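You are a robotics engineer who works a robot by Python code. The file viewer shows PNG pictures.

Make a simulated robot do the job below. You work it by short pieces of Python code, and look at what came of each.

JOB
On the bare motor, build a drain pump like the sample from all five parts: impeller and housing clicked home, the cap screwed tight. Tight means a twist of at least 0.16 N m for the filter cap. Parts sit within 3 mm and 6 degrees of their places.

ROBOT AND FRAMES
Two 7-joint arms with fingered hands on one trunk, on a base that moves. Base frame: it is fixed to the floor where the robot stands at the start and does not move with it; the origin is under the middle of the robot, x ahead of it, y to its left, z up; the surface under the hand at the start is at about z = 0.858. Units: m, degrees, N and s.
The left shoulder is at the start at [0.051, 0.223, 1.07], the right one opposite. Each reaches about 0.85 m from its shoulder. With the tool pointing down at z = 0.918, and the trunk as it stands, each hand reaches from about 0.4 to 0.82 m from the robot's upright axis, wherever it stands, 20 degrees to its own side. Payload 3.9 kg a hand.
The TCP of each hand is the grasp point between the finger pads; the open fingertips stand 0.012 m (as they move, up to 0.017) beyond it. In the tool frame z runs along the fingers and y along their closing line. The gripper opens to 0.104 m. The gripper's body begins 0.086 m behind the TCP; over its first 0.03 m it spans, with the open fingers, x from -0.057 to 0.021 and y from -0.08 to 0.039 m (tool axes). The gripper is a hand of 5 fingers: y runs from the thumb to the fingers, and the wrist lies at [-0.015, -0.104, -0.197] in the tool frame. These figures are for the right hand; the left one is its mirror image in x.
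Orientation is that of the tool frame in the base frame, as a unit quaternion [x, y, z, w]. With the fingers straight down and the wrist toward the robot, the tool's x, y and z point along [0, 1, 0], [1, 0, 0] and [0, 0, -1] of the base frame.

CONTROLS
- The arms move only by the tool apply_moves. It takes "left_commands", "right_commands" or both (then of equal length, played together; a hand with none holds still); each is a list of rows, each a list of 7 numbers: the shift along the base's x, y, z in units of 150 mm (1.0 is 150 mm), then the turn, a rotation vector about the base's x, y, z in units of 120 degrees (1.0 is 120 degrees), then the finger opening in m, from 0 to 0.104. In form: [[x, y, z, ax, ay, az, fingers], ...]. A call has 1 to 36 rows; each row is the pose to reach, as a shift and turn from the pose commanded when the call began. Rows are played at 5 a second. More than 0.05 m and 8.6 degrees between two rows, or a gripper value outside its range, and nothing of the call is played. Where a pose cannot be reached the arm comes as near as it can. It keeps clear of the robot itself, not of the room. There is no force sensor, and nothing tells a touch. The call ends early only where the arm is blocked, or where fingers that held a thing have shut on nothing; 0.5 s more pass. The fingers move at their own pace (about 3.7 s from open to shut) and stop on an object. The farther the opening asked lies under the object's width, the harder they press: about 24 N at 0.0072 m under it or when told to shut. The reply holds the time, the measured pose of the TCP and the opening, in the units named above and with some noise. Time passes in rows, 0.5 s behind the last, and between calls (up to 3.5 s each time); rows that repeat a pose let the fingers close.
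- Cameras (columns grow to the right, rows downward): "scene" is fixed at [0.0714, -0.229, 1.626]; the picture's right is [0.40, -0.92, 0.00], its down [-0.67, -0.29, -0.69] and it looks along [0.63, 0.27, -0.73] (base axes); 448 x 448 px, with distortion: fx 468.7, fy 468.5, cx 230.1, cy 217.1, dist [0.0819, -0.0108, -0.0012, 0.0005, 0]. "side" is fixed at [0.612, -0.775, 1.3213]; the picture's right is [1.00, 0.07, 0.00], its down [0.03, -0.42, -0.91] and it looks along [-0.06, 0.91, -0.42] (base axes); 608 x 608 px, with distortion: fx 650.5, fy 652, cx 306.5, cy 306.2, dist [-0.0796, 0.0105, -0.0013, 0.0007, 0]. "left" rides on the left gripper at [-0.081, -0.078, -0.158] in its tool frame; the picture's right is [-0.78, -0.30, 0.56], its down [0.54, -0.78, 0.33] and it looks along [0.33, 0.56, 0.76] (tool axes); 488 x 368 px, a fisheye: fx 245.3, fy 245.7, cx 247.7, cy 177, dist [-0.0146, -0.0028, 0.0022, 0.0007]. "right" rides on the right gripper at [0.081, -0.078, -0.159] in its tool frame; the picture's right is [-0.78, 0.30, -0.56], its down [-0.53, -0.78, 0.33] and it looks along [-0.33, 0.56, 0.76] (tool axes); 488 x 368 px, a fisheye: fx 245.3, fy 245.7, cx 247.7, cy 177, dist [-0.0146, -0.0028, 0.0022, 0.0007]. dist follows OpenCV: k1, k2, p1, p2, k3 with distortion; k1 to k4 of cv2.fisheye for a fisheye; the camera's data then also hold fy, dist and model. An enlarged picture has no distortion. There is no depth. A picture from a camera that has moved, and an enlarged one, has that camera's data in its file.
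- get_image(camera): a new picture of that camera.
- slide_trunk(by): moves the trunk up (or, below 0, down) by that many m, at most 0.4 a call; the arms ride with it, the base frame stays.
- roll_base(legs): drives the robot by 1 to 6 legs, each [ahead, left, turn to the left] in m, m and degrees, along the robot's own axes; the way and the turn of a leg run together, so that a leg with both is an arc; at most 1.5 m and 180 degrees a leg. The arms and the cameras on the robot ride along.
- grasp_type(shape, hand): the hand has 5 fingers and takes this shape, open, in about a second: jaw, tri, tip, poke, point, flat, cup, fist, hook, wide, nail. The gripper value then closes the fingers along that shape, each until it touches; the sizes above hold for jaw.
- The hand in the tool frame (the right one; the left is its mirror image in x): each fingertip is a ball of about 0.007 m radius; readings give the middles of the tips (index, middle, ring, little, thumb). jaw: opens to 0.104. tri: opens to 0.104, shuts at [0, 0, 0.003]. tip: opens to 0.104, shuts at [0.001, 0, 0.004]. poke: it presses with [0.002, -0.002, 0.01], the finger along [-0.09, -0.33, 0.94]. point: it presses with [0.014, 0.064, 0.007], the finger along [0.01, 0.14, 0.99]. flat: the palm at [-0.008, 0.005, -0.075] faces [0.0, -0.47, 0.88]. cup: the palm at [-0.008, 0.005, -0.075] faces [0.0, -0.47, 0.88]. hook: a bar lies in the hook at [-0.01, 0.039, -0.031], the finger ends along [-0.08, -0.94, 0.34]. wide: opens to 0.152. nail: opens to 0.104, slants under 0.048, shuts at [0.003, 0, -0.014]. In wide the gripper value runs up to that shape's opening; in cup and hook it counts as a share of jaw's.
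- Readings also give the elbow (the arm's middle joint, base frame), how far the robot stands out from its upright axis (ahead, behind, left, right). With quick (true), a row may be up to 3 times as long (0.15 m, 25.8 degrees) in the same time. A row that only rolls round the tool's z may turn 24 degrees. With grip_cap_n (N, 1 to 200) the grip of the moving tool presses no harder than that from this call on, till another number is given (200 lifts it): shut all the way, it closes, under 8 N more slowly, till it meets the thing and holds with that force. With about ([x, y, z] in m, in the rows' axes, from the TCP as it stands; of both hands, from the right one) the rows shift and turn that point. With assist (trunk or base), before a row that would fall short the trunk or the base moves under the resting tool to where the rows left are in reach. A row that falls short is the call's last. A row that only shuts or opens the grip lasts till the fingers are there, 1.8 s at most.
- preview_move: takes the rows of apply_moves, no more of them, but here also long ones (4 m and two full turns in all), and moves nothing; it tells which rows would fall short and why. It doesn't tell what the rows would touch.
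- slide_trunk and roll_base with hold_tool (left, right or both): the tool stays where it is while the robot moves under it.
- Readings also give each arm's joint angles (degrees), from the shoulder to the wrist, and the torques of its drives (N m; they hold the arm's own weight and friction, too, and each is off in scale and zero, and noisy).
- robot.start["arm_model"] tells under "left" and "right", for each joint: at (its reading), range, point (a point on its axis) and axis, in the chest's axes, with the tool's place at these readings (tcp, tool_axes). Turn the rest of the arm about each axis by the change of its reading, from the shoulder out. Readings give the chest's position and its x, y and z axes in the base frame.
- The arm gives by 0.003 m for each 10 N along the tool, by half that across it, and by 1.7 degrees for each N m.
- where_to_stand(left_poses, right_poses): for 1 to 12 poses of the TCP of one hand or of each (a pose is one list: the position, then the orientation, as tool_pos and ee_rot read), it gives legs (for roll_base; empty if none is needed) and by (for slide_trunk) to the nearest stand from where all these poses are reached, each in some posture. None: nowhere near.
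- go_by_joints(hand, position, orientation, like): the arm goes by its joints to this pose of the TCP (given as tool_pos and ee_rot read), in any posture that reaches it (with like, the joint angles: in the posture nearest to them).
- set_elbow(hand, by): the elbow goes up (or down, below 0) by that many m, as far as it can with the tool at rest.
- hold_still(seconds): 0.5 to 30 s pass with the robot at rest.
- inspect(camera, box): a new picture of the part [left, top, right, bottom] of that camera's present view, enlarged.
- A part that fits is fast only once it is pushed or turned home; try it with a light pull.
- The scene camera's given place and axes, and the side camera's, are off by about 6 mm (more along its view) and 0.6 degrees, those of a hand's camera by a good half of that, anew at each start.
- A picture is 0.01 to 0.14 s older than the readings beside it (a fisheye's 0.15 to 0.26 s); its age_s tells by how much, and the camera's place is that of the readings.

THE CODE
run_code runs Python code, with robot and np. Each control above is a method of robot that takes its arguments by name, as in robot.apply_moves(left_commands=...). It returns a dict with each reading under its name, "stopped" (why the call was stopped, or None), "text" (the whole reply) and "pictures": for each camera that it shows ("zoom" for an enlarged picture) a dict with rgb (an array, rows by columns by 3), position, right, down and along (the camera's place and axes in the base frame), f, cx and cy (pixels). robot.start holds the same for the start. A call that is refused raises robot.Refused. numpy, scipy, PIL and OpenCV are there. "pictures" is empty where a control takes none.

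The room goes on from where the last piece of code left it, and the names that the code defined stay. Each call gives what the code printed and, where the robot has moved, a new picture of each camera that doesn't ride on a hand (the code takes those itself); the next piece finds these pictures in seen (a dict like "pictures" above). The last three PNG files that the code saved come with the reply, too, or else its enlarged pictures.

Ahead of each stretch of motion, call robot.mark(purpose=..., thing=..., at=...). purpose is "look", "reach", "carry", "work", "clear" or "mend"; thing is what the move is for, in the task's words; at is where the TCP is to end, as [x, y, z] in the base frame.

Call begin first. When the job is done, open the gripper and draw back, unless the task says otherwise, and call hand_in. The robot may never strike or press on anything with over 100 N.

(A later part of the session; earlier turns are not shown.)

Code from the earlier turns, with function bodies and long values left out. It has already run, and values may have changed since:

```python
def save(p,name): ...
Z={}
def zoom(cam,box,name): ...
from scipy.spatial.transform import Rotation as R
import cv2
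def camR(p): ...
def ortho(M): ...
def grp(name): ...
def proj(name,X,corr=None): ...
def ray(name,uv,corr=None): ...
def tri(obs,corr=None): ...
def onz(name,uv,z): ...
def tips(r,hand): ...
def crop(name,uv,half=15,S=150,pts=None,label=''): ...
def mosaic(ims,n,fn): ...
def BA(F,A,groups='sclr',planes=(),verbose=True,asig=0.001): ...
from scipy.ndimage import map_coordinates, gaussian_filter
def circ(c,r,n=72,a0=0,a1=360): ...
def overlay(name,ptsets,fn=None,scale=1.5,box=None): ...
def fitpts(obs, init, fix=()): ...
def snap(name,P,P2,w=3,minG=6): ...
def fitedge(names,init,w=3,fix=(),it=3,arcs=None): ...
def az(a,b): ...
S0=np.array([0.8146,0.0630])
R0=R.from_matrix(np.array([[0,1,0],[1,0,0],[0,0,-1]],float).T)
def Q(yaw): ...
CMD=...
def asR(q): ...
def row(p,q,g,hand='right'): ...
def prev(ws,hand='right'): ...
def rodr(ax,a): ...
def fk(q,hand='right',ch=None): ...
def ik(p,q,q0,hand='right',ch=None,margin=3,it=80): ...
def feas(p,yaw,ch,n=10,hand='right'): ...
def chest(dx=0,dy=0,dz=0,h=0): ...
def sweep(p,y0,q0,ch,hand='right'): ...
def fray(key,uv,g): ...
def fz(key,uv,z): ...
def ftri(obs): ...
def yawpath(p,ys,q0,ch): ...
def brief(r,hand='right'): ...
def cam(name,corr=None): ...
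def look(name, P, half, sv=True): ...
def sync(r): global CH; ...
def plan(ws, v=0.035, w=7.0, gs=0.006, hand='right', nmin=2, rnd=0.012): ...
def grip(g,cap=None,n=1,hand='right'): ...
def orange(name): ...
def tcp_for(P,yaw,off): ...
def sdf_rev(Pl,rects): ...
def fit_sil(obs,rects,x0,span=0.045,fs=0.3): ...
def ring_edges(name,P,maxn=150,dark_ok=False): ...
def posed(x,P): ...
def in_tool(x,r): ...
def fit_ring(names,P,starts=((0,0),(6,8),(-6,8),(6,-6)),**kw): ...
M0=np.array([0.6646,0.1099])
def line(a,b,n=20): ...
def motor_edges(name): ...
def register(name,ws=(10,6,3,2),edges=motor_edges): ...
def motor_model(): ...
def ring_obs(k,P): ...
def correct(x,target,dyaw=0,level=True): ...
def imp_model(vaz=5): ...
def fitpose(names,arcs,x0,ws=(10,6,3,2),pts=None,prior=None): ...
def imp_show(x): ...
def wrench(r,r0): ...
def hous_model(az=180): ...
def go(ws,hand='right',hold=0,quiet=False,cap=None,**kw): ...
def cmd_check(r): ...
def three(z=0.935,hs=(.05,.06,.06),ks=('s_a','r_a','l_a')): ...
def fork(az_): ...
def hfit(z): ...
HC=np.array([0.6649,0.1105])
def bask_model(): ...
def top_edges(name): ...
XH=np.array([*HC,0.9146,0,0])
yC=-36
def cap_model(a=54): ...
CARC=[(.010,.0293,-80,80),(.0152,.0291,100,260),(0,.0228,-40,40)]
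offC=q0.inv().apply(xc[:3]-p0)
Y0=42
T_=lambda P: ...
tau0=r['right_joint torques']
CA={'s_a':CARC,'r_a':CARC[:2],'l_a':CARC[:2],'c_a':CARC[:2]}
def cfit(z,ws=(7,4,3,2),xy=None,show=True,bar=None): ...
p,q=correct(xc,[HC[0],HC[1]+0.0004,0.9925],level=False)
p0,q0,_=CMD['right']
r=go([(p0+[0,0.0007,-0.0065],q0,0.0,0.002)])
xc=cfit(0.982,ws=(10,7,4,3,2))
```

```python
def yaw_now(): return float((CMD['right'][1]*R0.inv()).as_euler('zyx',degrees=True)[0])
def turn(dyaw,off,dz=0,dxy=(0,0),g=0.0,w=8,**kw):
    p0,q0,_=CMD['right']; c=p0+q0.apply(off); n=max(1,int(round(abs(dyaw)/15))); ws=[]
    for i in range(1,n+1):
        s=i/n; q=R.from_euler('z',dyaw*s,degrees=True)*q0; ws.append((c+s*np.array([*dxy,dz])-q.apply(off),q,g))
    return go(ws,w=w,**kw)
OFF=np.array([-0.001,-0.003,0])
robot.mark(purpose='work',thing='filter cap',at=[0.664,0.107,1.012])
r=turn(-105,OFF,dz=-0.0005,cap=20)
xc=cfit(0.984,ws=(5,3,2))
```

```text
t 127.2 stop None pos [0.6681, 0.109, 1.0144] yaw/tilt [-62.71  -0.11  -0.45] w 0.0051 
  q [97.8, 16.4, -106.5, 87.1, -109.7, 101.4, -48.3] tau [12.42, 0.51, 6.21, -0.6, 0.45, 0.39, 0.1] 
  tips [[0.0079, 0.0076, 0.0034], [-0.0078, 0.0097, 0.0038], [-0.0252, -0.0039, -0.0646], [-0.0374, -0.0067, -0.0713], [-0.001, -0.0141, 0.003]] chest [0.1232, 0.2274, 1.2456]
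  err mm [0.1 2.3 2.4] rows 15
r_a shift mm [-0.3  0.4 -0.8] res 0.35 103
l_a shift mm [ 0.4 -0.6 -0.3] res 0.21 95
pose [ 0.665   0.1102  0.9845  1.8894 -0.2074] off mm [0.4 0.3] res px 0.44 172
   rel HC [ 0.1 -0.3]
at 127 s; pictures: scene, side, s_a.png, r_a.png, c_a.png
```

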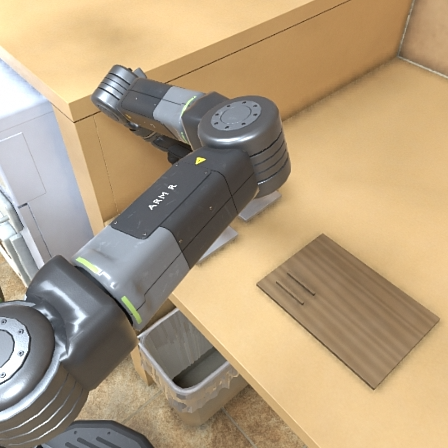

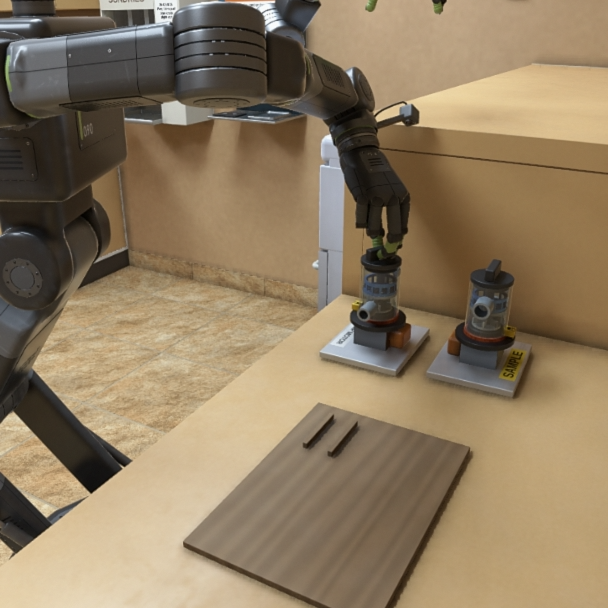

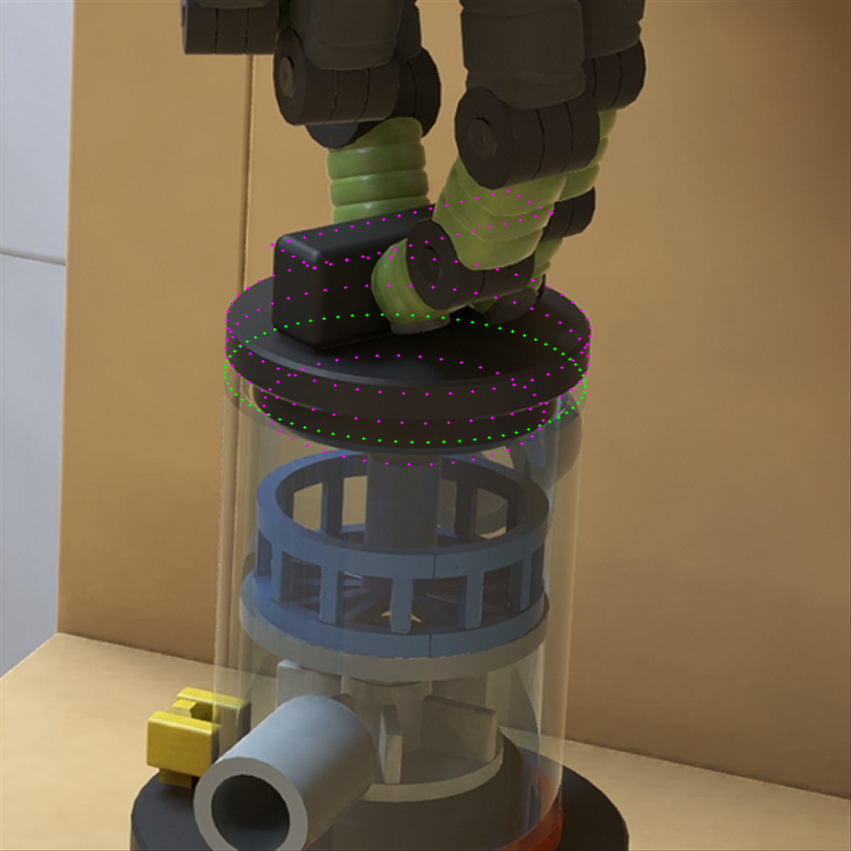

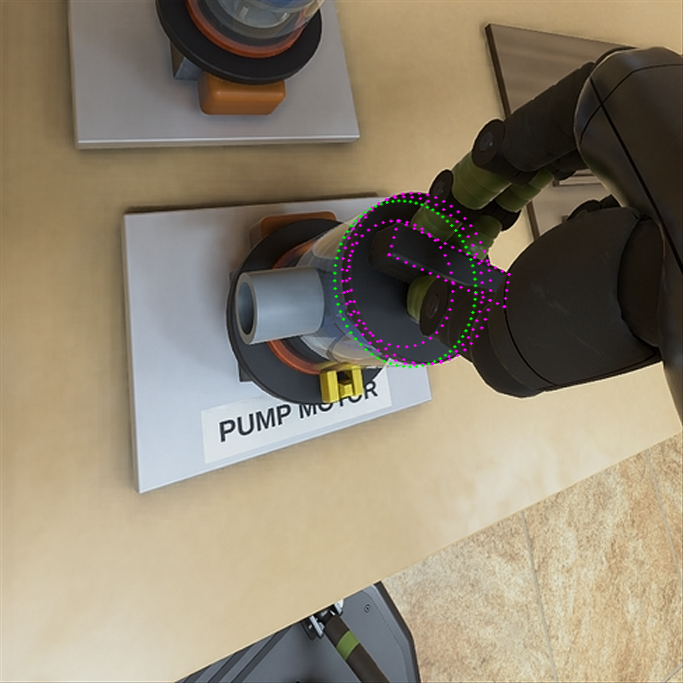

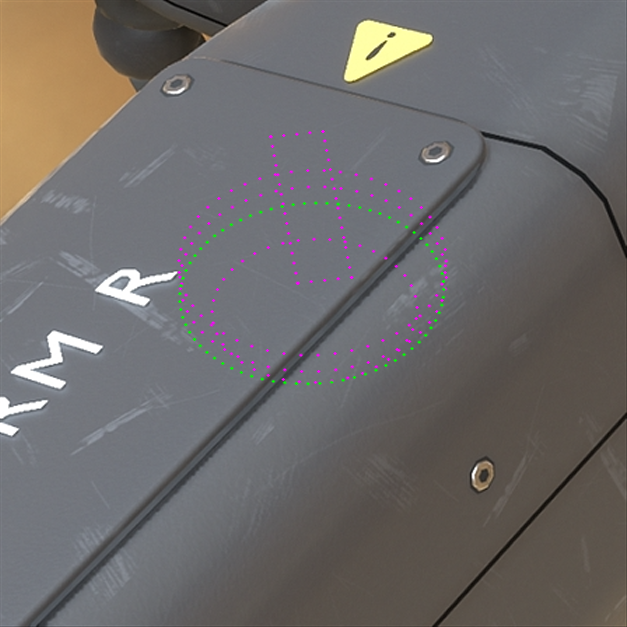

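```python
r=turn(-75,OFF,dz=0.0005)
def capstate(z0,bar0,show=True):
    # height from the cap's outline in the side view; heading from the bar's outline
    look('s_a',[*HC,0.99],0.05,False); look('r_a',[*HC,0.97],0.1,False); register('r_a'); look('r_b',[*HC,1.0],0.05,False)
    Z['r_b']['position']=Z['r_a']['position']
    im=gaussian_filter(Z['s_a']['rgb'].astype(float).mean(2),1.0); gy=np.gradient(im,axis=0); a=np.degrees(np.arctan2(*(cam('s_a')[0][:2]-HC)[::-1]))
    zs=np.arange(z0-.003,z0+.003,.0001); sc=[]
    for z in zs:
        uv=proj('s_a',circ([*HC,z+.0157],.0288,80,a+100,a+260)); sc.append(np.clip(-map_coordinates(gy,[uv[:,1],uv[:,0]],order=1),0,12).mean())
    z=zs[int(np.argmax(sc))]; print('cap z',round(z,4))
    if show:
        for k,s in(('s_a',1.3),('r_b',1.6)): overlay(k,[cap_model(bar0)[50:]+[*HC,z],circ([*HC,0.990],.0293,36)],k+'.png',s)
    return z
capstate(0.9835,yaw_now()+97)
```

```text
t 129.8 stop None pos [0.6634, 0.107, 1.0155] yaw/tilt [-138.16    0.29   -0.37] w 0.0046 
  q [95.4, 1.0, -112.6, 43.5, -71.8, 115.9, -3.0] tau [15.11, 0.8, 5.17, -0.78, 0.57, 0.33, 0.07] 
  tips [[0.0082, 0.0082, 0.005], [-0.0078, 0.0097, 0.0038], [-0.0252, -0.0039, -0.0646], [-0.0374, -0.0067, -0.0713], [0.0005, -0.0131, 0.0031]] chest [0.1216, 0.2296, 1.2449]
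  err mm [-0.8  0.8  3. ] rows 11
r_a shift mm [-1.8  2.4 -2.5] res 0.18 102
cap z 0.9837
at 130 s; pictures: scene, side, s_a.png, r_b.png
```

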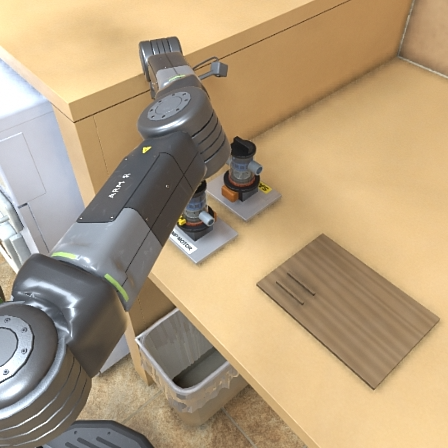

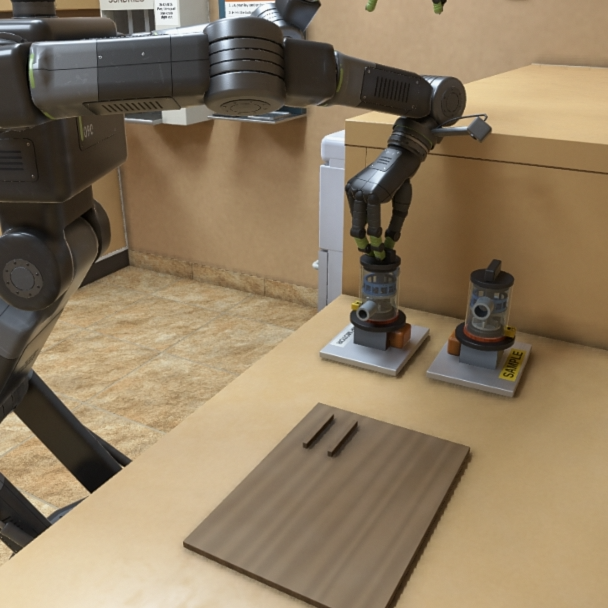

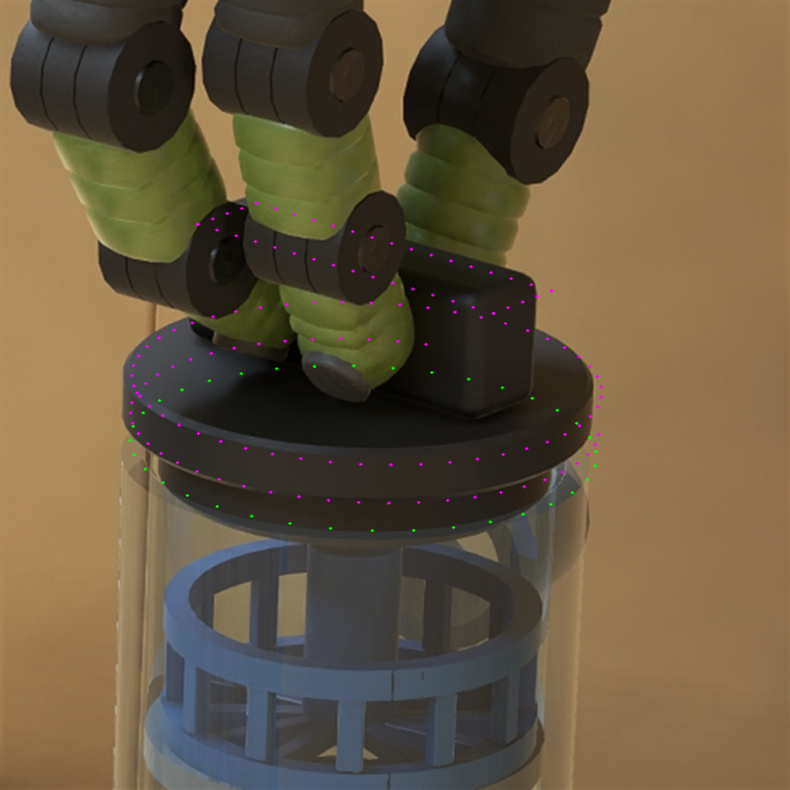

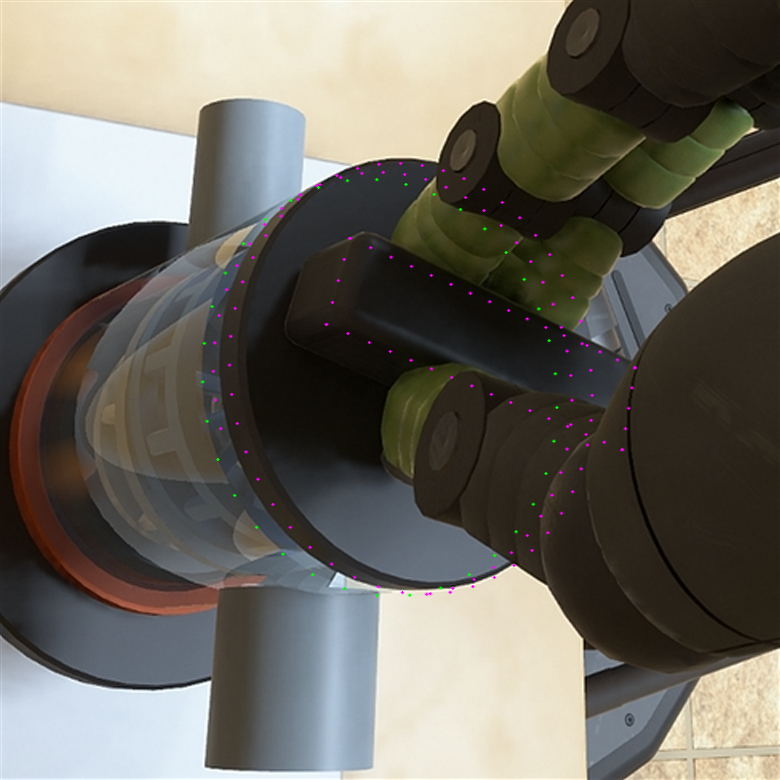

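```python
look('s_c',[*M0,0.935],0.085,False); overlay('s_c',[motor_model(),posed(XH,hous_model())],'o0.png',1.4)
def rewind(y_end,p_end,zup=1.034,g=0.03):
    p0,q0,_=CMD['right']; y0=yaw_now(); CMD['right'][2]=0.012
    ws=[(p0+[0,0,0.003],q0,0.022),(p0+[0,0,0.005],q0,g),([p0[0],p0[1],zup],q0,g,0.01)]
    n=int(round((y_end-y0)/15))
    for i in range(1,n+1):
        s=i/n; ws.append(([*(p0[:2]*(1-s)+np.array(p_end[:2])*s),zup],y0+(y_end-y0)*s,g))
    return go(ws,w=8.2,gs=0.005)
r=rewind(44,[HC[0]+0.0005,HC[1]-0.0015])
look('s_c',[*M0,0.935],0.085,False); overlay('s_c',[motor_model(),posed(XH,hous_model())],'o1.png',1.4)
z=capstate(0.9835,139,False); look('c_a',[*HC,1.0],0.05,False)
mosaic([cv2.resize(overlay(k,[cap_model(139)[50:]+[*HC,z],tips(r,'right')],None,1.2),(560,560)) for k in('s_a','r_b','c_a')],3,'o2.png')
```

```text
t 136.7 stop None pos [0.664, 0.1104, 1.0331] yaw/tilt [43.84 -0.06 -0.15] w 0.0297 
  q [111.4, 38.9, -122.0, 99.4, -86.2, 33.6, -164.2] tau [13.59, -0.31, 8.31, -1.57, 0.01, -0.78, 0.19] 
  tips [[0.0091, 0.0226, 0.003], [-0.0076, 0.0212, 0.004], [-0.0253, -0.007, -0.0567], [-0.0367, -0.0076, -0.0615], [0.0, -0.023, 0.0028]] chest [0.1216, 0.2267, 1.245]
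  err mm [-1.4  1.4 -0.9] rows 29
r_a shift mm [ 0.9  2.5 -0.2] res 0.2 110
cap z 0.9838
at 137 s; pictures: scene, side, o0.png, o1.png, o2.png
```

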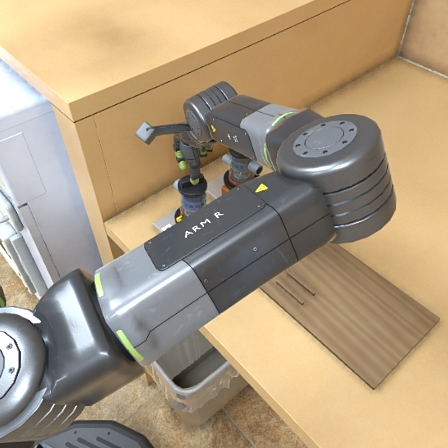

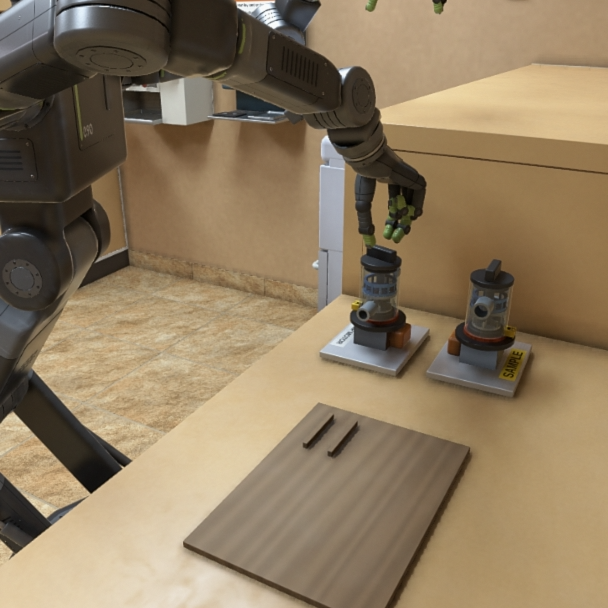

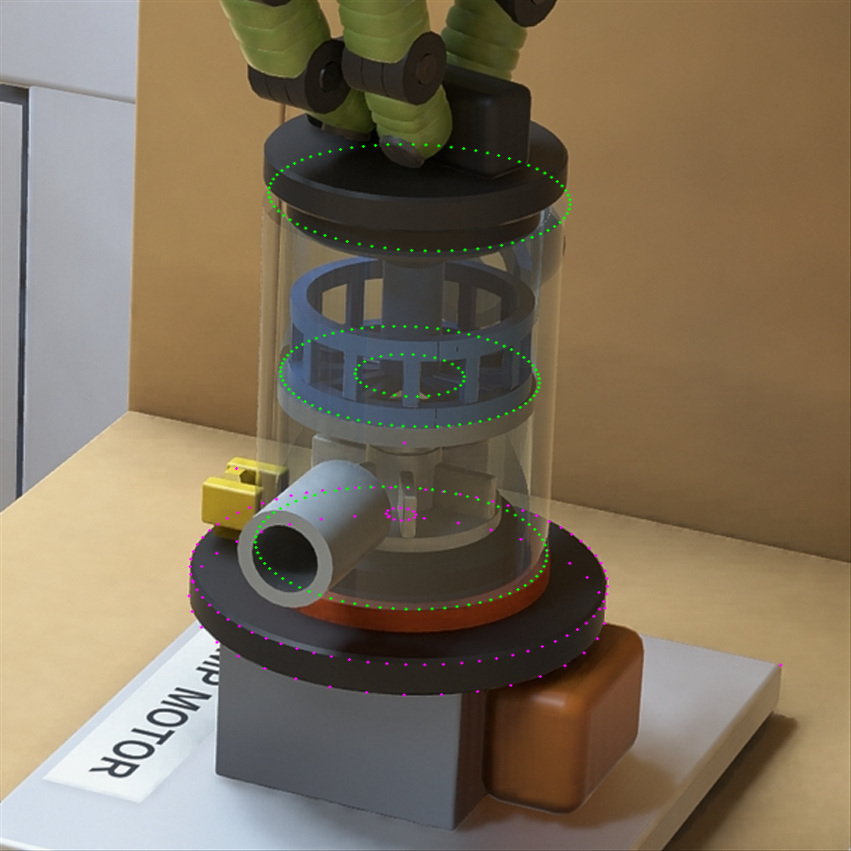

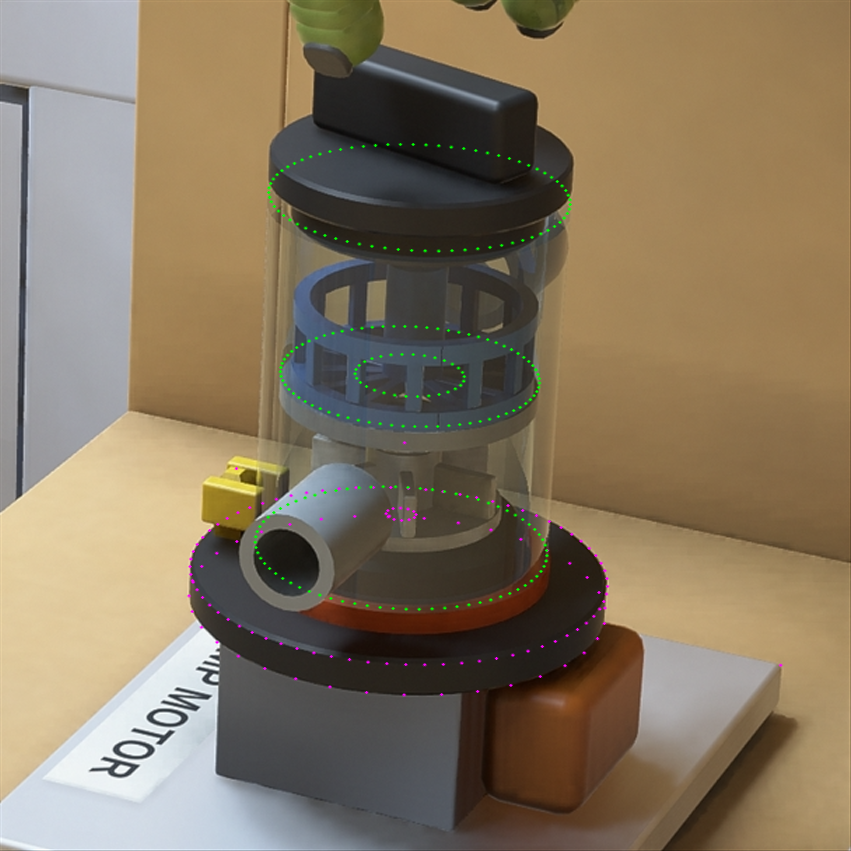

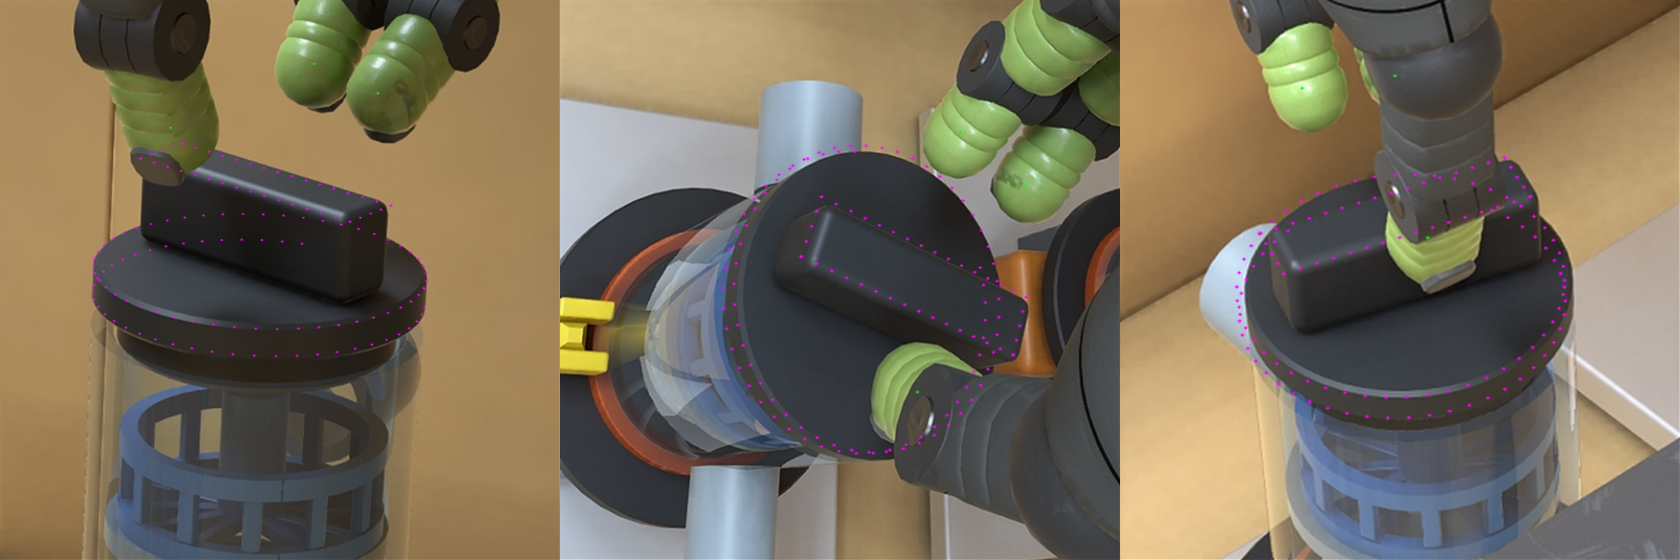

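```python
HC=np.array([0.6649,0.1096])
PG=np.array([0.6673,0.1112,1.0163])
def regrip(z,y=42,cap=20):
    r=go([([PG[0],PG[1],1.028],y,0.028,0.006),([PG[0],PG[1],z],y,0.024,0.007)],quiet=True)
    print('free tau',r['right_joint torques']); t=r['right_joint torques']
    r=grip(0.0,cap=cap,n=2); print('force',wrench(r,t)); return r
r=regrip(1.0163)
r=turn(-105,OFF,dz=-0.002)
capstate(0.983,yaw_now()+96)
```

```text
free tau [14.15, -0.62, 8.3, -1.39, 0.06, -0.78, 0.14]
t 139.8 stop None pos [0.6656, 0.1115, 1.0159] yaw/tilt [42.1  -0.05  0.1 ] w 0.0073 
  q [110.1, 38.0, -123.4, 99.4, -90.8, 31.6, -158.7] tau [14.03, -0.29, 8.36, -1.56, 0.03, -0.79, 0.15] 
  tips [[0.0094, 0.0101, 0.0033], [-0.009, 0.012, 0.0036], [-0.0254, -0.008, -0.0619], [-0.0358, -0.0073, -0.0674], [-0.0012, -0.0122, 0.003]] chest [0.1215, 0.2269, 1.245]
force [ 0.3 -0.2 -0.1]
t 143.9 stop None pos [0.6667, 0.1078, 1.0135] yaw/tilt [-63.04  -0.08  -0.33] w 0.0073 
  q [104.9, 13.9, -116.7, 87.3, -101.5, 93.7, -45.9] tau [14.55, 2.18, 6.42, -1.62, -0.3, 0.4, 0.18] 
  tips [[0.008, 0.0091, 0.0038], [-0.009, 0.012, 0.0036], [-0.0245, -0.005, -0.065], [-0.0365, -0.0063, -0.0697], [-0.0012, -0.0122, 0.003]] chest [0.1236, 0.2275, 1.2445]
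  err mm [-1.3  1.6 -0.8] rows 15
r_a shift mm [ 0.5  1.3 -1.9] res 0.27 134
cap z 0.984
at 144 s; pictures: scene, side, s_a.png, r_b.png
```

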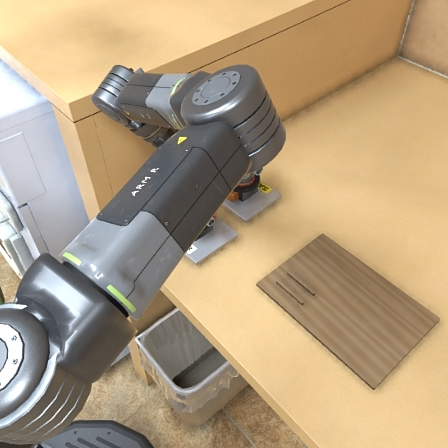

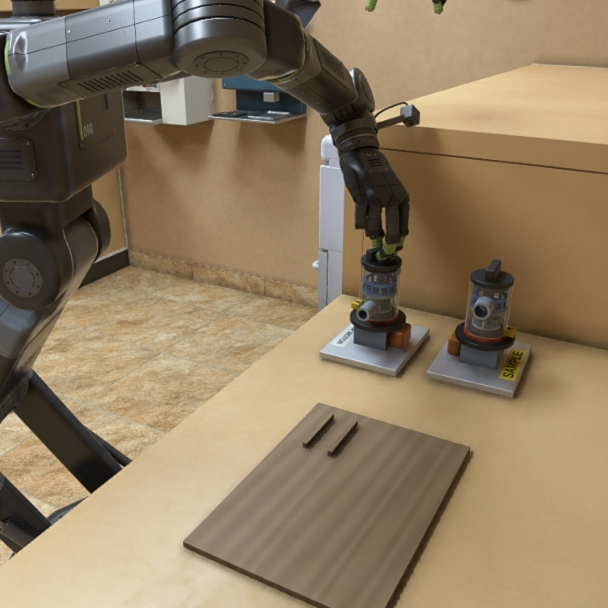

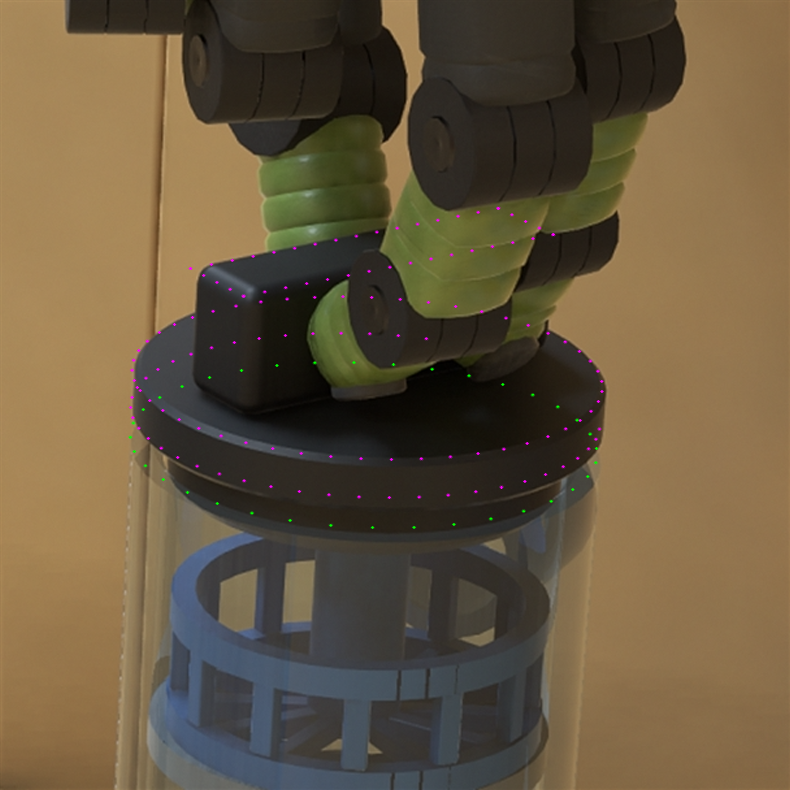

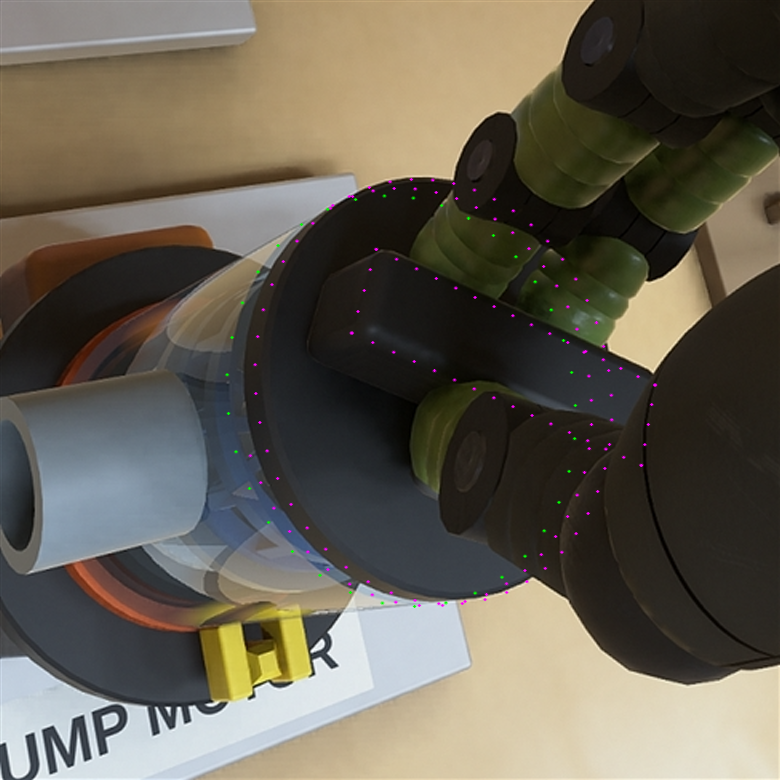

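```python
def bright(im,g=0.5): return (255*(im/255.)**g).astype(np.uint8)
look('s_c',[*HC,0.985],0.04,False); look('s_d',[*S0,0.985],0.04,False); look('s_e',[*M0,0.945],0.07,False)
XH=np.array([0.6649,0.1103,0.9146,0,0])
mosaic([bright(overlay('s_c',[circ([*HC,0.990],.0293,24)],None,1.2)),bright(overlay('s_d',[circ([*S0,0.990],.0293,24)],None,1.2))],2,'o1.png')
overlay('s_e',[motor_model(),posed(XH,hous_model())],'o2.png',1.4)
print(r['text'])
```

```text
clock: 143.9
left_tool_pos: [0.7033, 0.4629, 1.3388]
left_ee_rot: [0.709, 0.705, -0.003, -0.001]
left_grip_width: 0.1037
left_shape: jaw
left_fingertips: [[-0.0058, 0.0587, 0.0032], [0.0111, 0.0593, 0.0035], [0.0273, 0.0596, 0.0001], [0.0437, 0.0571, -0.0182], [0.0001, -0.059, 0.0015]]
left_joint angles: [94.7, 25.2, -33.2, 74.8, 46.5, -115.7, 24.0]
left_joint torques: [17.02, 1.78, 5.16, 1.96, -0.43, 0.91, 0.09]
left_elbow: [0.4613, 0.58, 1.283]
right_tool_pos: [0.6667, 0.1078, 1.0135]
right_ee_rot: [0.972, 0.233, 0.0, 0.003]
right_grip_width: 0.0073
right_shape: tri
right_fingertips: [[0.008, 0.0091, 0.0038], [-0.009, 0.012, 0.0036], [-0.0245, -0.005, -0.065], [-0.0365, -0.0063, -0.0697], [-0.0012, -0.0122, 0.003]]
right_joint angles: [104.9, 13.9, -116.7, 87.3, -101.5, 93.7, -45.9]
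right_joint torques: [14.55, 2.18, 6.42, -1.62, -0.3, 0.4, 0.18]
right_elbow: [0.4728, -0.0573, 1.3165]
right joints allow a turn about the tool's z of: [240.0, -100.0]
trunk travel left (down, up): [-0.36, 0.032]
robot x, y, heading: [0.1467, 0.2251, -0.4]
stands out: [0.63, 0.326, 0.431, 0.357]
chest position: [0.1236, 0.2275, 1.2445]
chest axes: [[1.0, -0.0054, -0.0067], [0.0053, 1.0, -0.0009], [0.0067, 0.0009, 1.0]]
at 144 s; pictures: o1.png, o2.png
```

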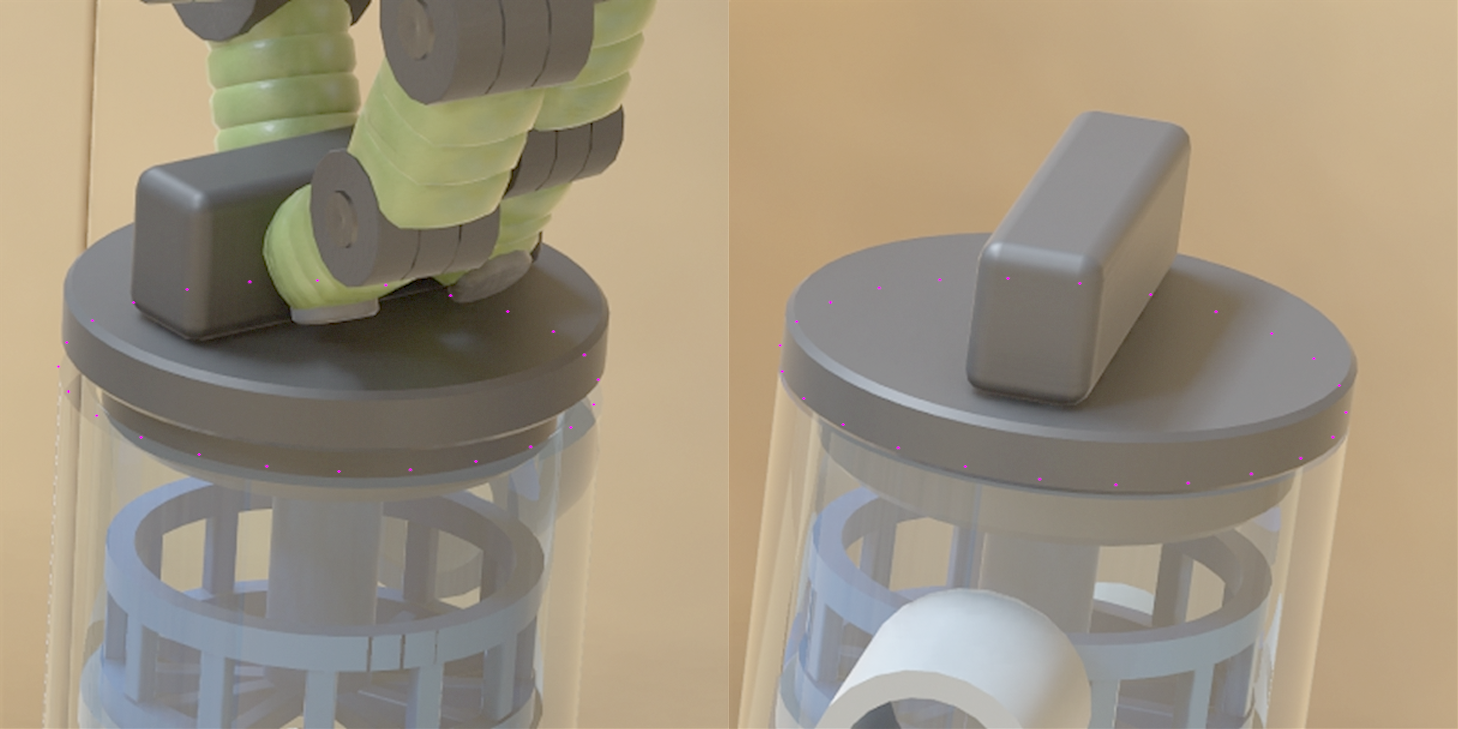

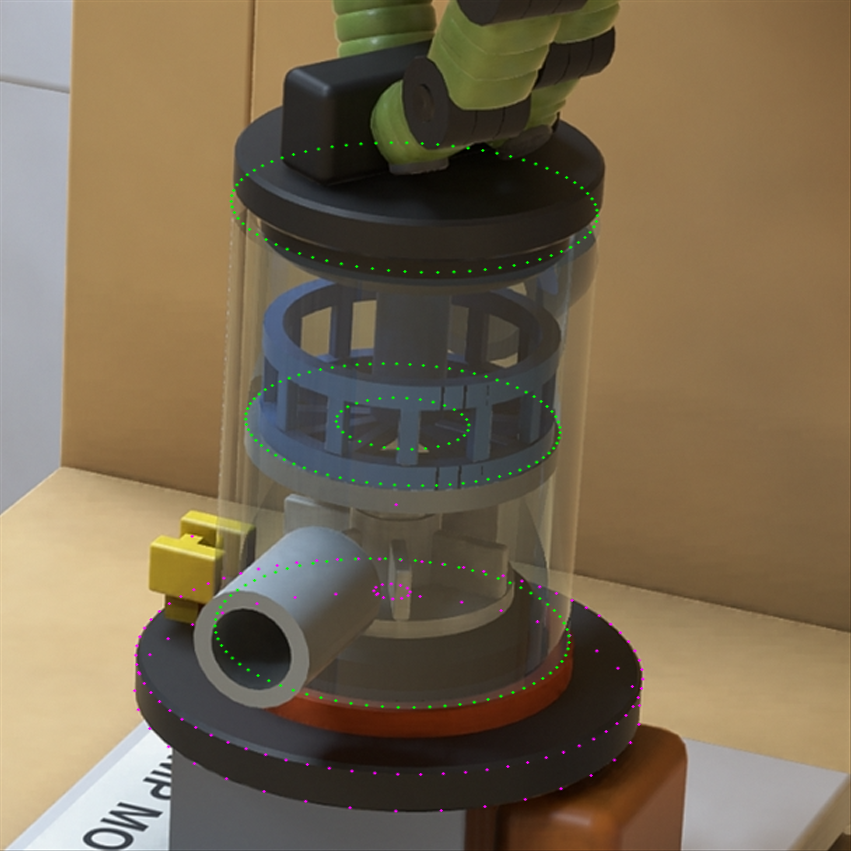

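```python
def turn(dyaw,off,dz=0,dxy=(0,0),g=0.0,w=8,pre=None,**kw):
    p0,q0,_=CMD['right']; c=p0+q0.apply(off); n=max(1,int(round(abs(dyaw)/15))); ws=[]
    if pre is not None: c=c+pre; ws.append((p0+pre,q0,g,0.002))
    for i in range(1,n+1):
        s=i/n; q=R.from_euler('z',dyaw*s,degrees=True)*q0; ws.append((c+s*np.array([*dxy,dz])-q.apply(off),q,g))
    return go(ws,w=w,**kw)
r=turn(-77,OFF,dz=0.0,dxy=(0.0012,0),pre=np.array([0,0,-0.004]))
capstate(0.983,yaw_now()+96)
look('s_e',[*M0,0.945],0.07,False);overlay('s_e',[motor_model(),posed(XH,hous_model())],'o2.png',1.4);
```

```text
t 146.9 stop None pos [0.6651, 0.1069, 1.0119] yaw/tilt [-1.4005e+02  3.0000e-01 -1.1000e-01] w 0.0082 
  q [94.9, 0.5, -113.9, 41.4, -70.4, 115.2, -2.9] tau [13.56, 1.22, 4.44, -1.77, 0.18, 0.32, 0.19] 
  tips [[0.0073, 0.0096, 0.0045], [-0.0101, 0.0111, 0.0029], [-0.0245, -0.005, -0.065], [-0.0365, -0.0063, -0.0697], [-0.0012, -0.0122, 0.003]] chest [0.1224, 0.2295, 1.2462]
  err mm [-0.2  1.1  1.6] rows 13
r_a shift mm [-1.2  2.1  1. ] res 0.25 109
cap z 0.9823
at 147 s; pictures: scene, side, s_a.png, r_b.png, o2.png
```

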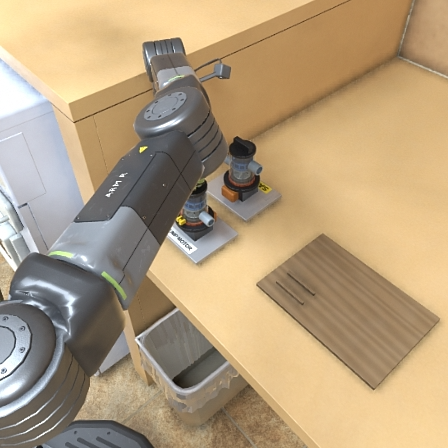

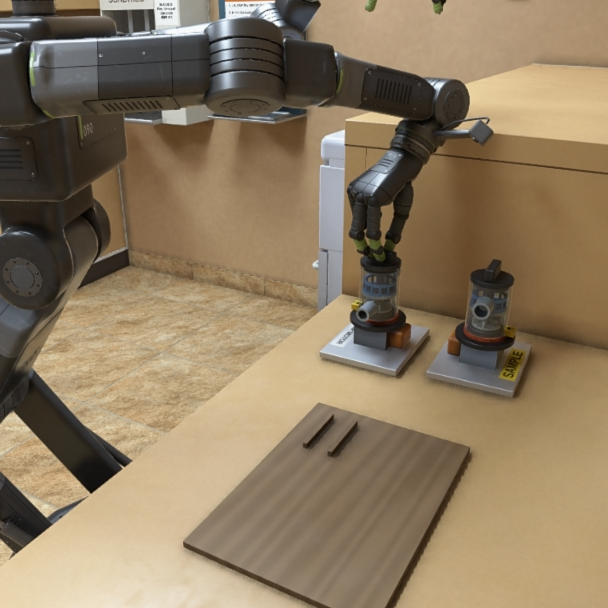

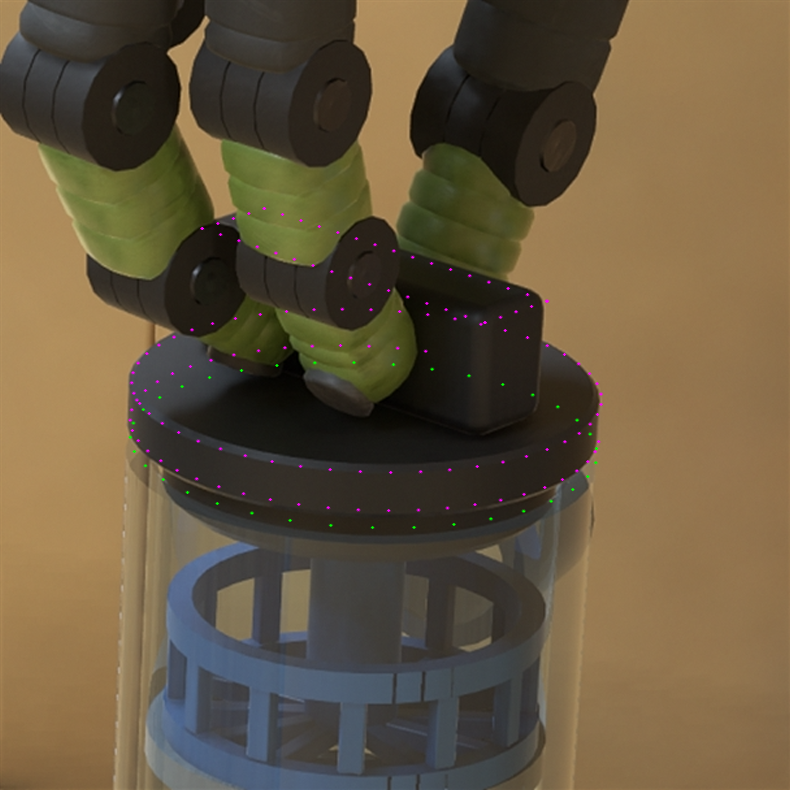

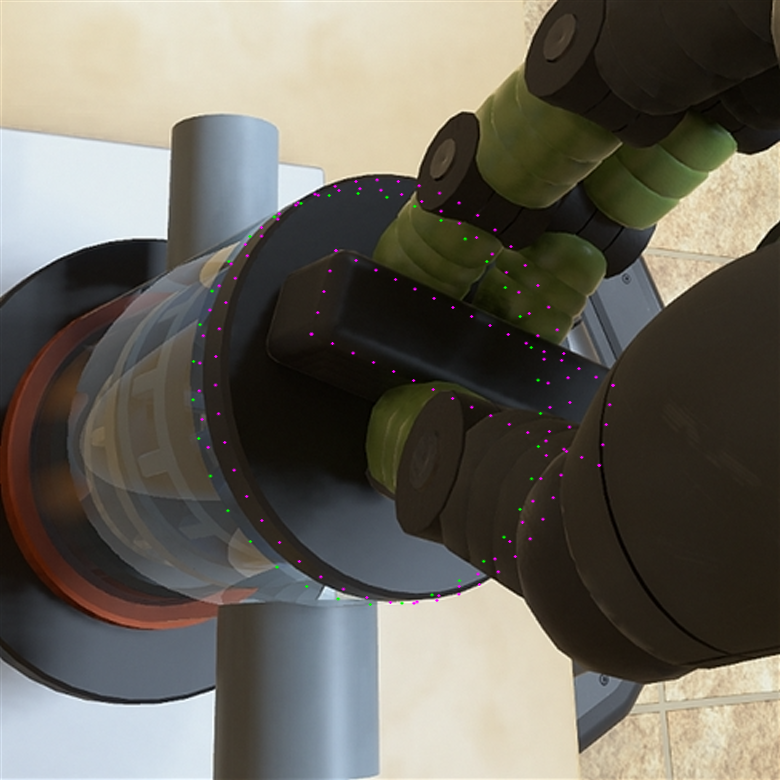

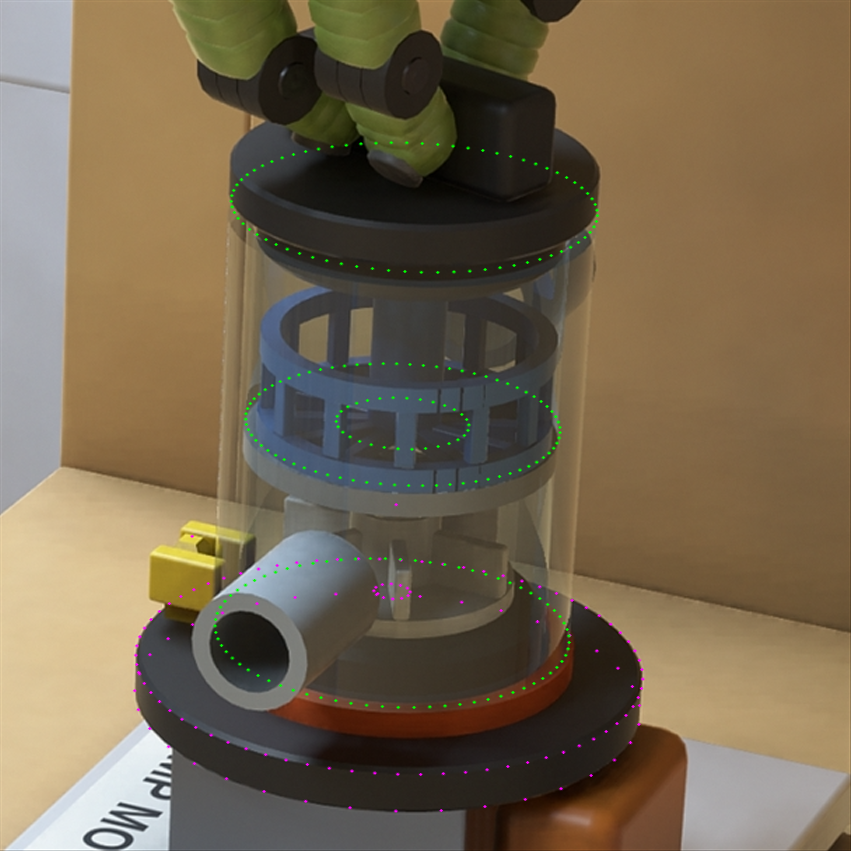

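```python
Z['s_ref']=dict(Z['s_e'])
p0,q0,_=CMD['right']; pE=p0.copy(); t_=r['right_joint torques']
robot.mark(purpose='work',thing='housing',at=[float(p0[0]),float(p0[1]),float(p0[2]+0.003)])
r=go([(p0+[0,0,0.007],q0,0.0,0.002)]); print('force change',wrench(r,t_))
look('s_e',[*M0,0.945],0.07,False);overlay('s_e',[motor_model(),posed(XH,hous_model())],'o2.png',1.4)
capstate(0.984,yaw_now()+96,False)
```

```text
t 149.0 stop None pos [0.6626, 0.106, 1.0161] yaw/tilt [-1.4016e+02  3.0000e-01 -1.1000e-01] w 0.0081 
  q [95.6, 1.0, -113.6, 42.7, -70.0, 115.5, -2.0] tau [18.3, 1.91, 5.61, -1.7, 0.2, 0.77, 0.21] 
  tips [[0.0073, 0.0096, 0.0045], [-0.0101, 0.0111, 0.0029], [-0.0245, -0.005, -0.065], [-0.0365, -0.0063, -0.0697], [-0.0013, -0.012, 0.0031]] chest [0.1233, 0.2293, 1.2462]
  err mm [-2.7  0.2 -1.2] rows 5
force change [1.1 1.  8.2]
r_a shift mm [0.2 2.6 0.2] res 0.22 122
cap z 0.9853
at 149 s; pictures: scene, side, o2.png
```

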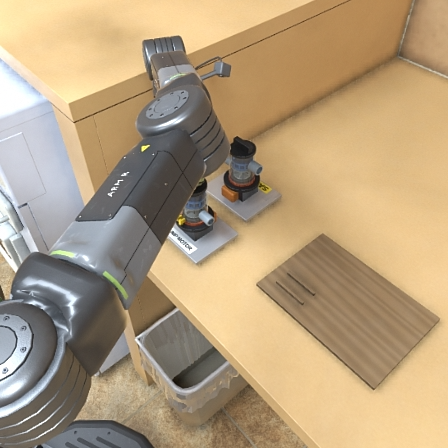

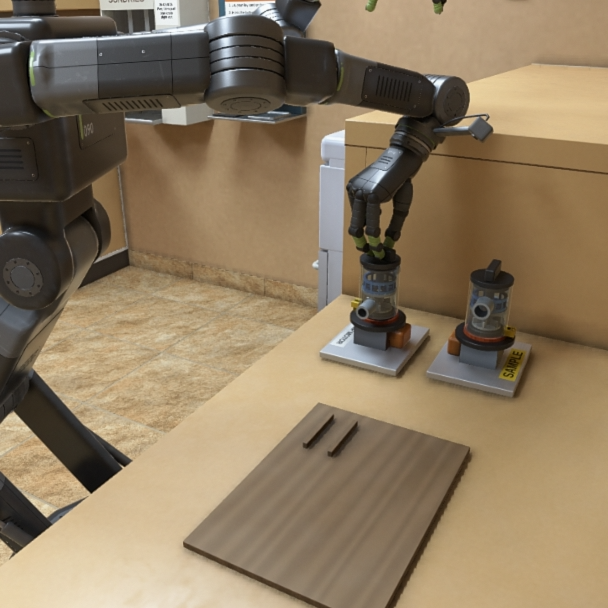

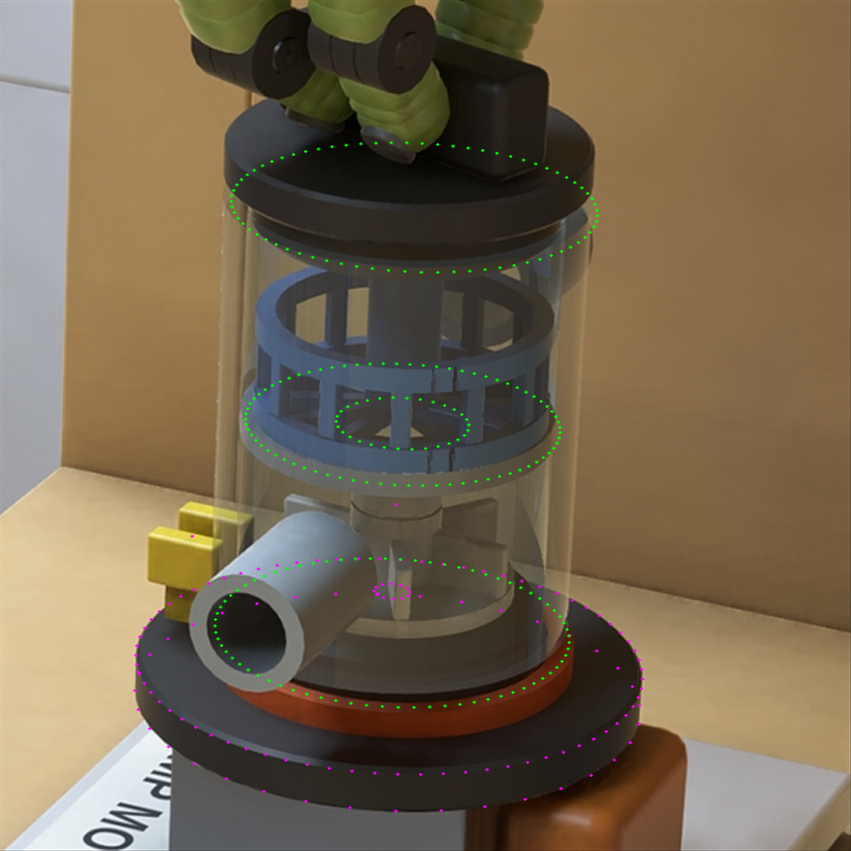

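```python
robot.mark(purpose='mend',thing='housing',at=[0.667,0.111,1.014])
r=go([(pE+[0.0005,0,0.001],CMD['right'][1],0.0,0.003)],quiet=True)
r=rewind(40,PG)
look('s_e',[*M0,0.945],0.07,False);overlay('s_e',[motor_model(),posed(XH,hous_model())],'o1.png',1.4)
z=capstate(0.9825,136,False); look('c_a',[*HC,1.0],0.05,False)
mosaic([cv2.resize(overlay(k,[cap_model(135)[50:]+[*HC,z],tips(r,'right')],None,1.2),(560,560)) for k in('s_a','r_b','c_a')],3,'o2.png')
```

```text
t 157.1 stop None pos [0.6642, 0.111, 1.0326] yaw/tilt [39.58 -0.21 -0.35] w 0.0307 
  q [113.1, 37.8, -124.4, 100.8, -91.7, 32.9, -154.2] tau [13.68, -1.01, 8.09, -1.73, -0.15, -0.6, 0.21] 
  tips [[0.0079, 0.0224, 0.0042], [-0.0093, 0.0226, 0.0047], [-0.0244, -0.0074, -0.0548], [-0.036, -0.0075, -0.0618], [-0.0005, -0.0229, 0.0031]] chest [0.1221, 0.2265, 1.2449]
  err mm [-3.1 -0.2 -1.4] rows 29
r_a shift mm [ 1.7  1.1 -0.7] res 0.24 124
cap z 0.9845
at 157 s; pictures: scene, side, o1.png, o2.png
```

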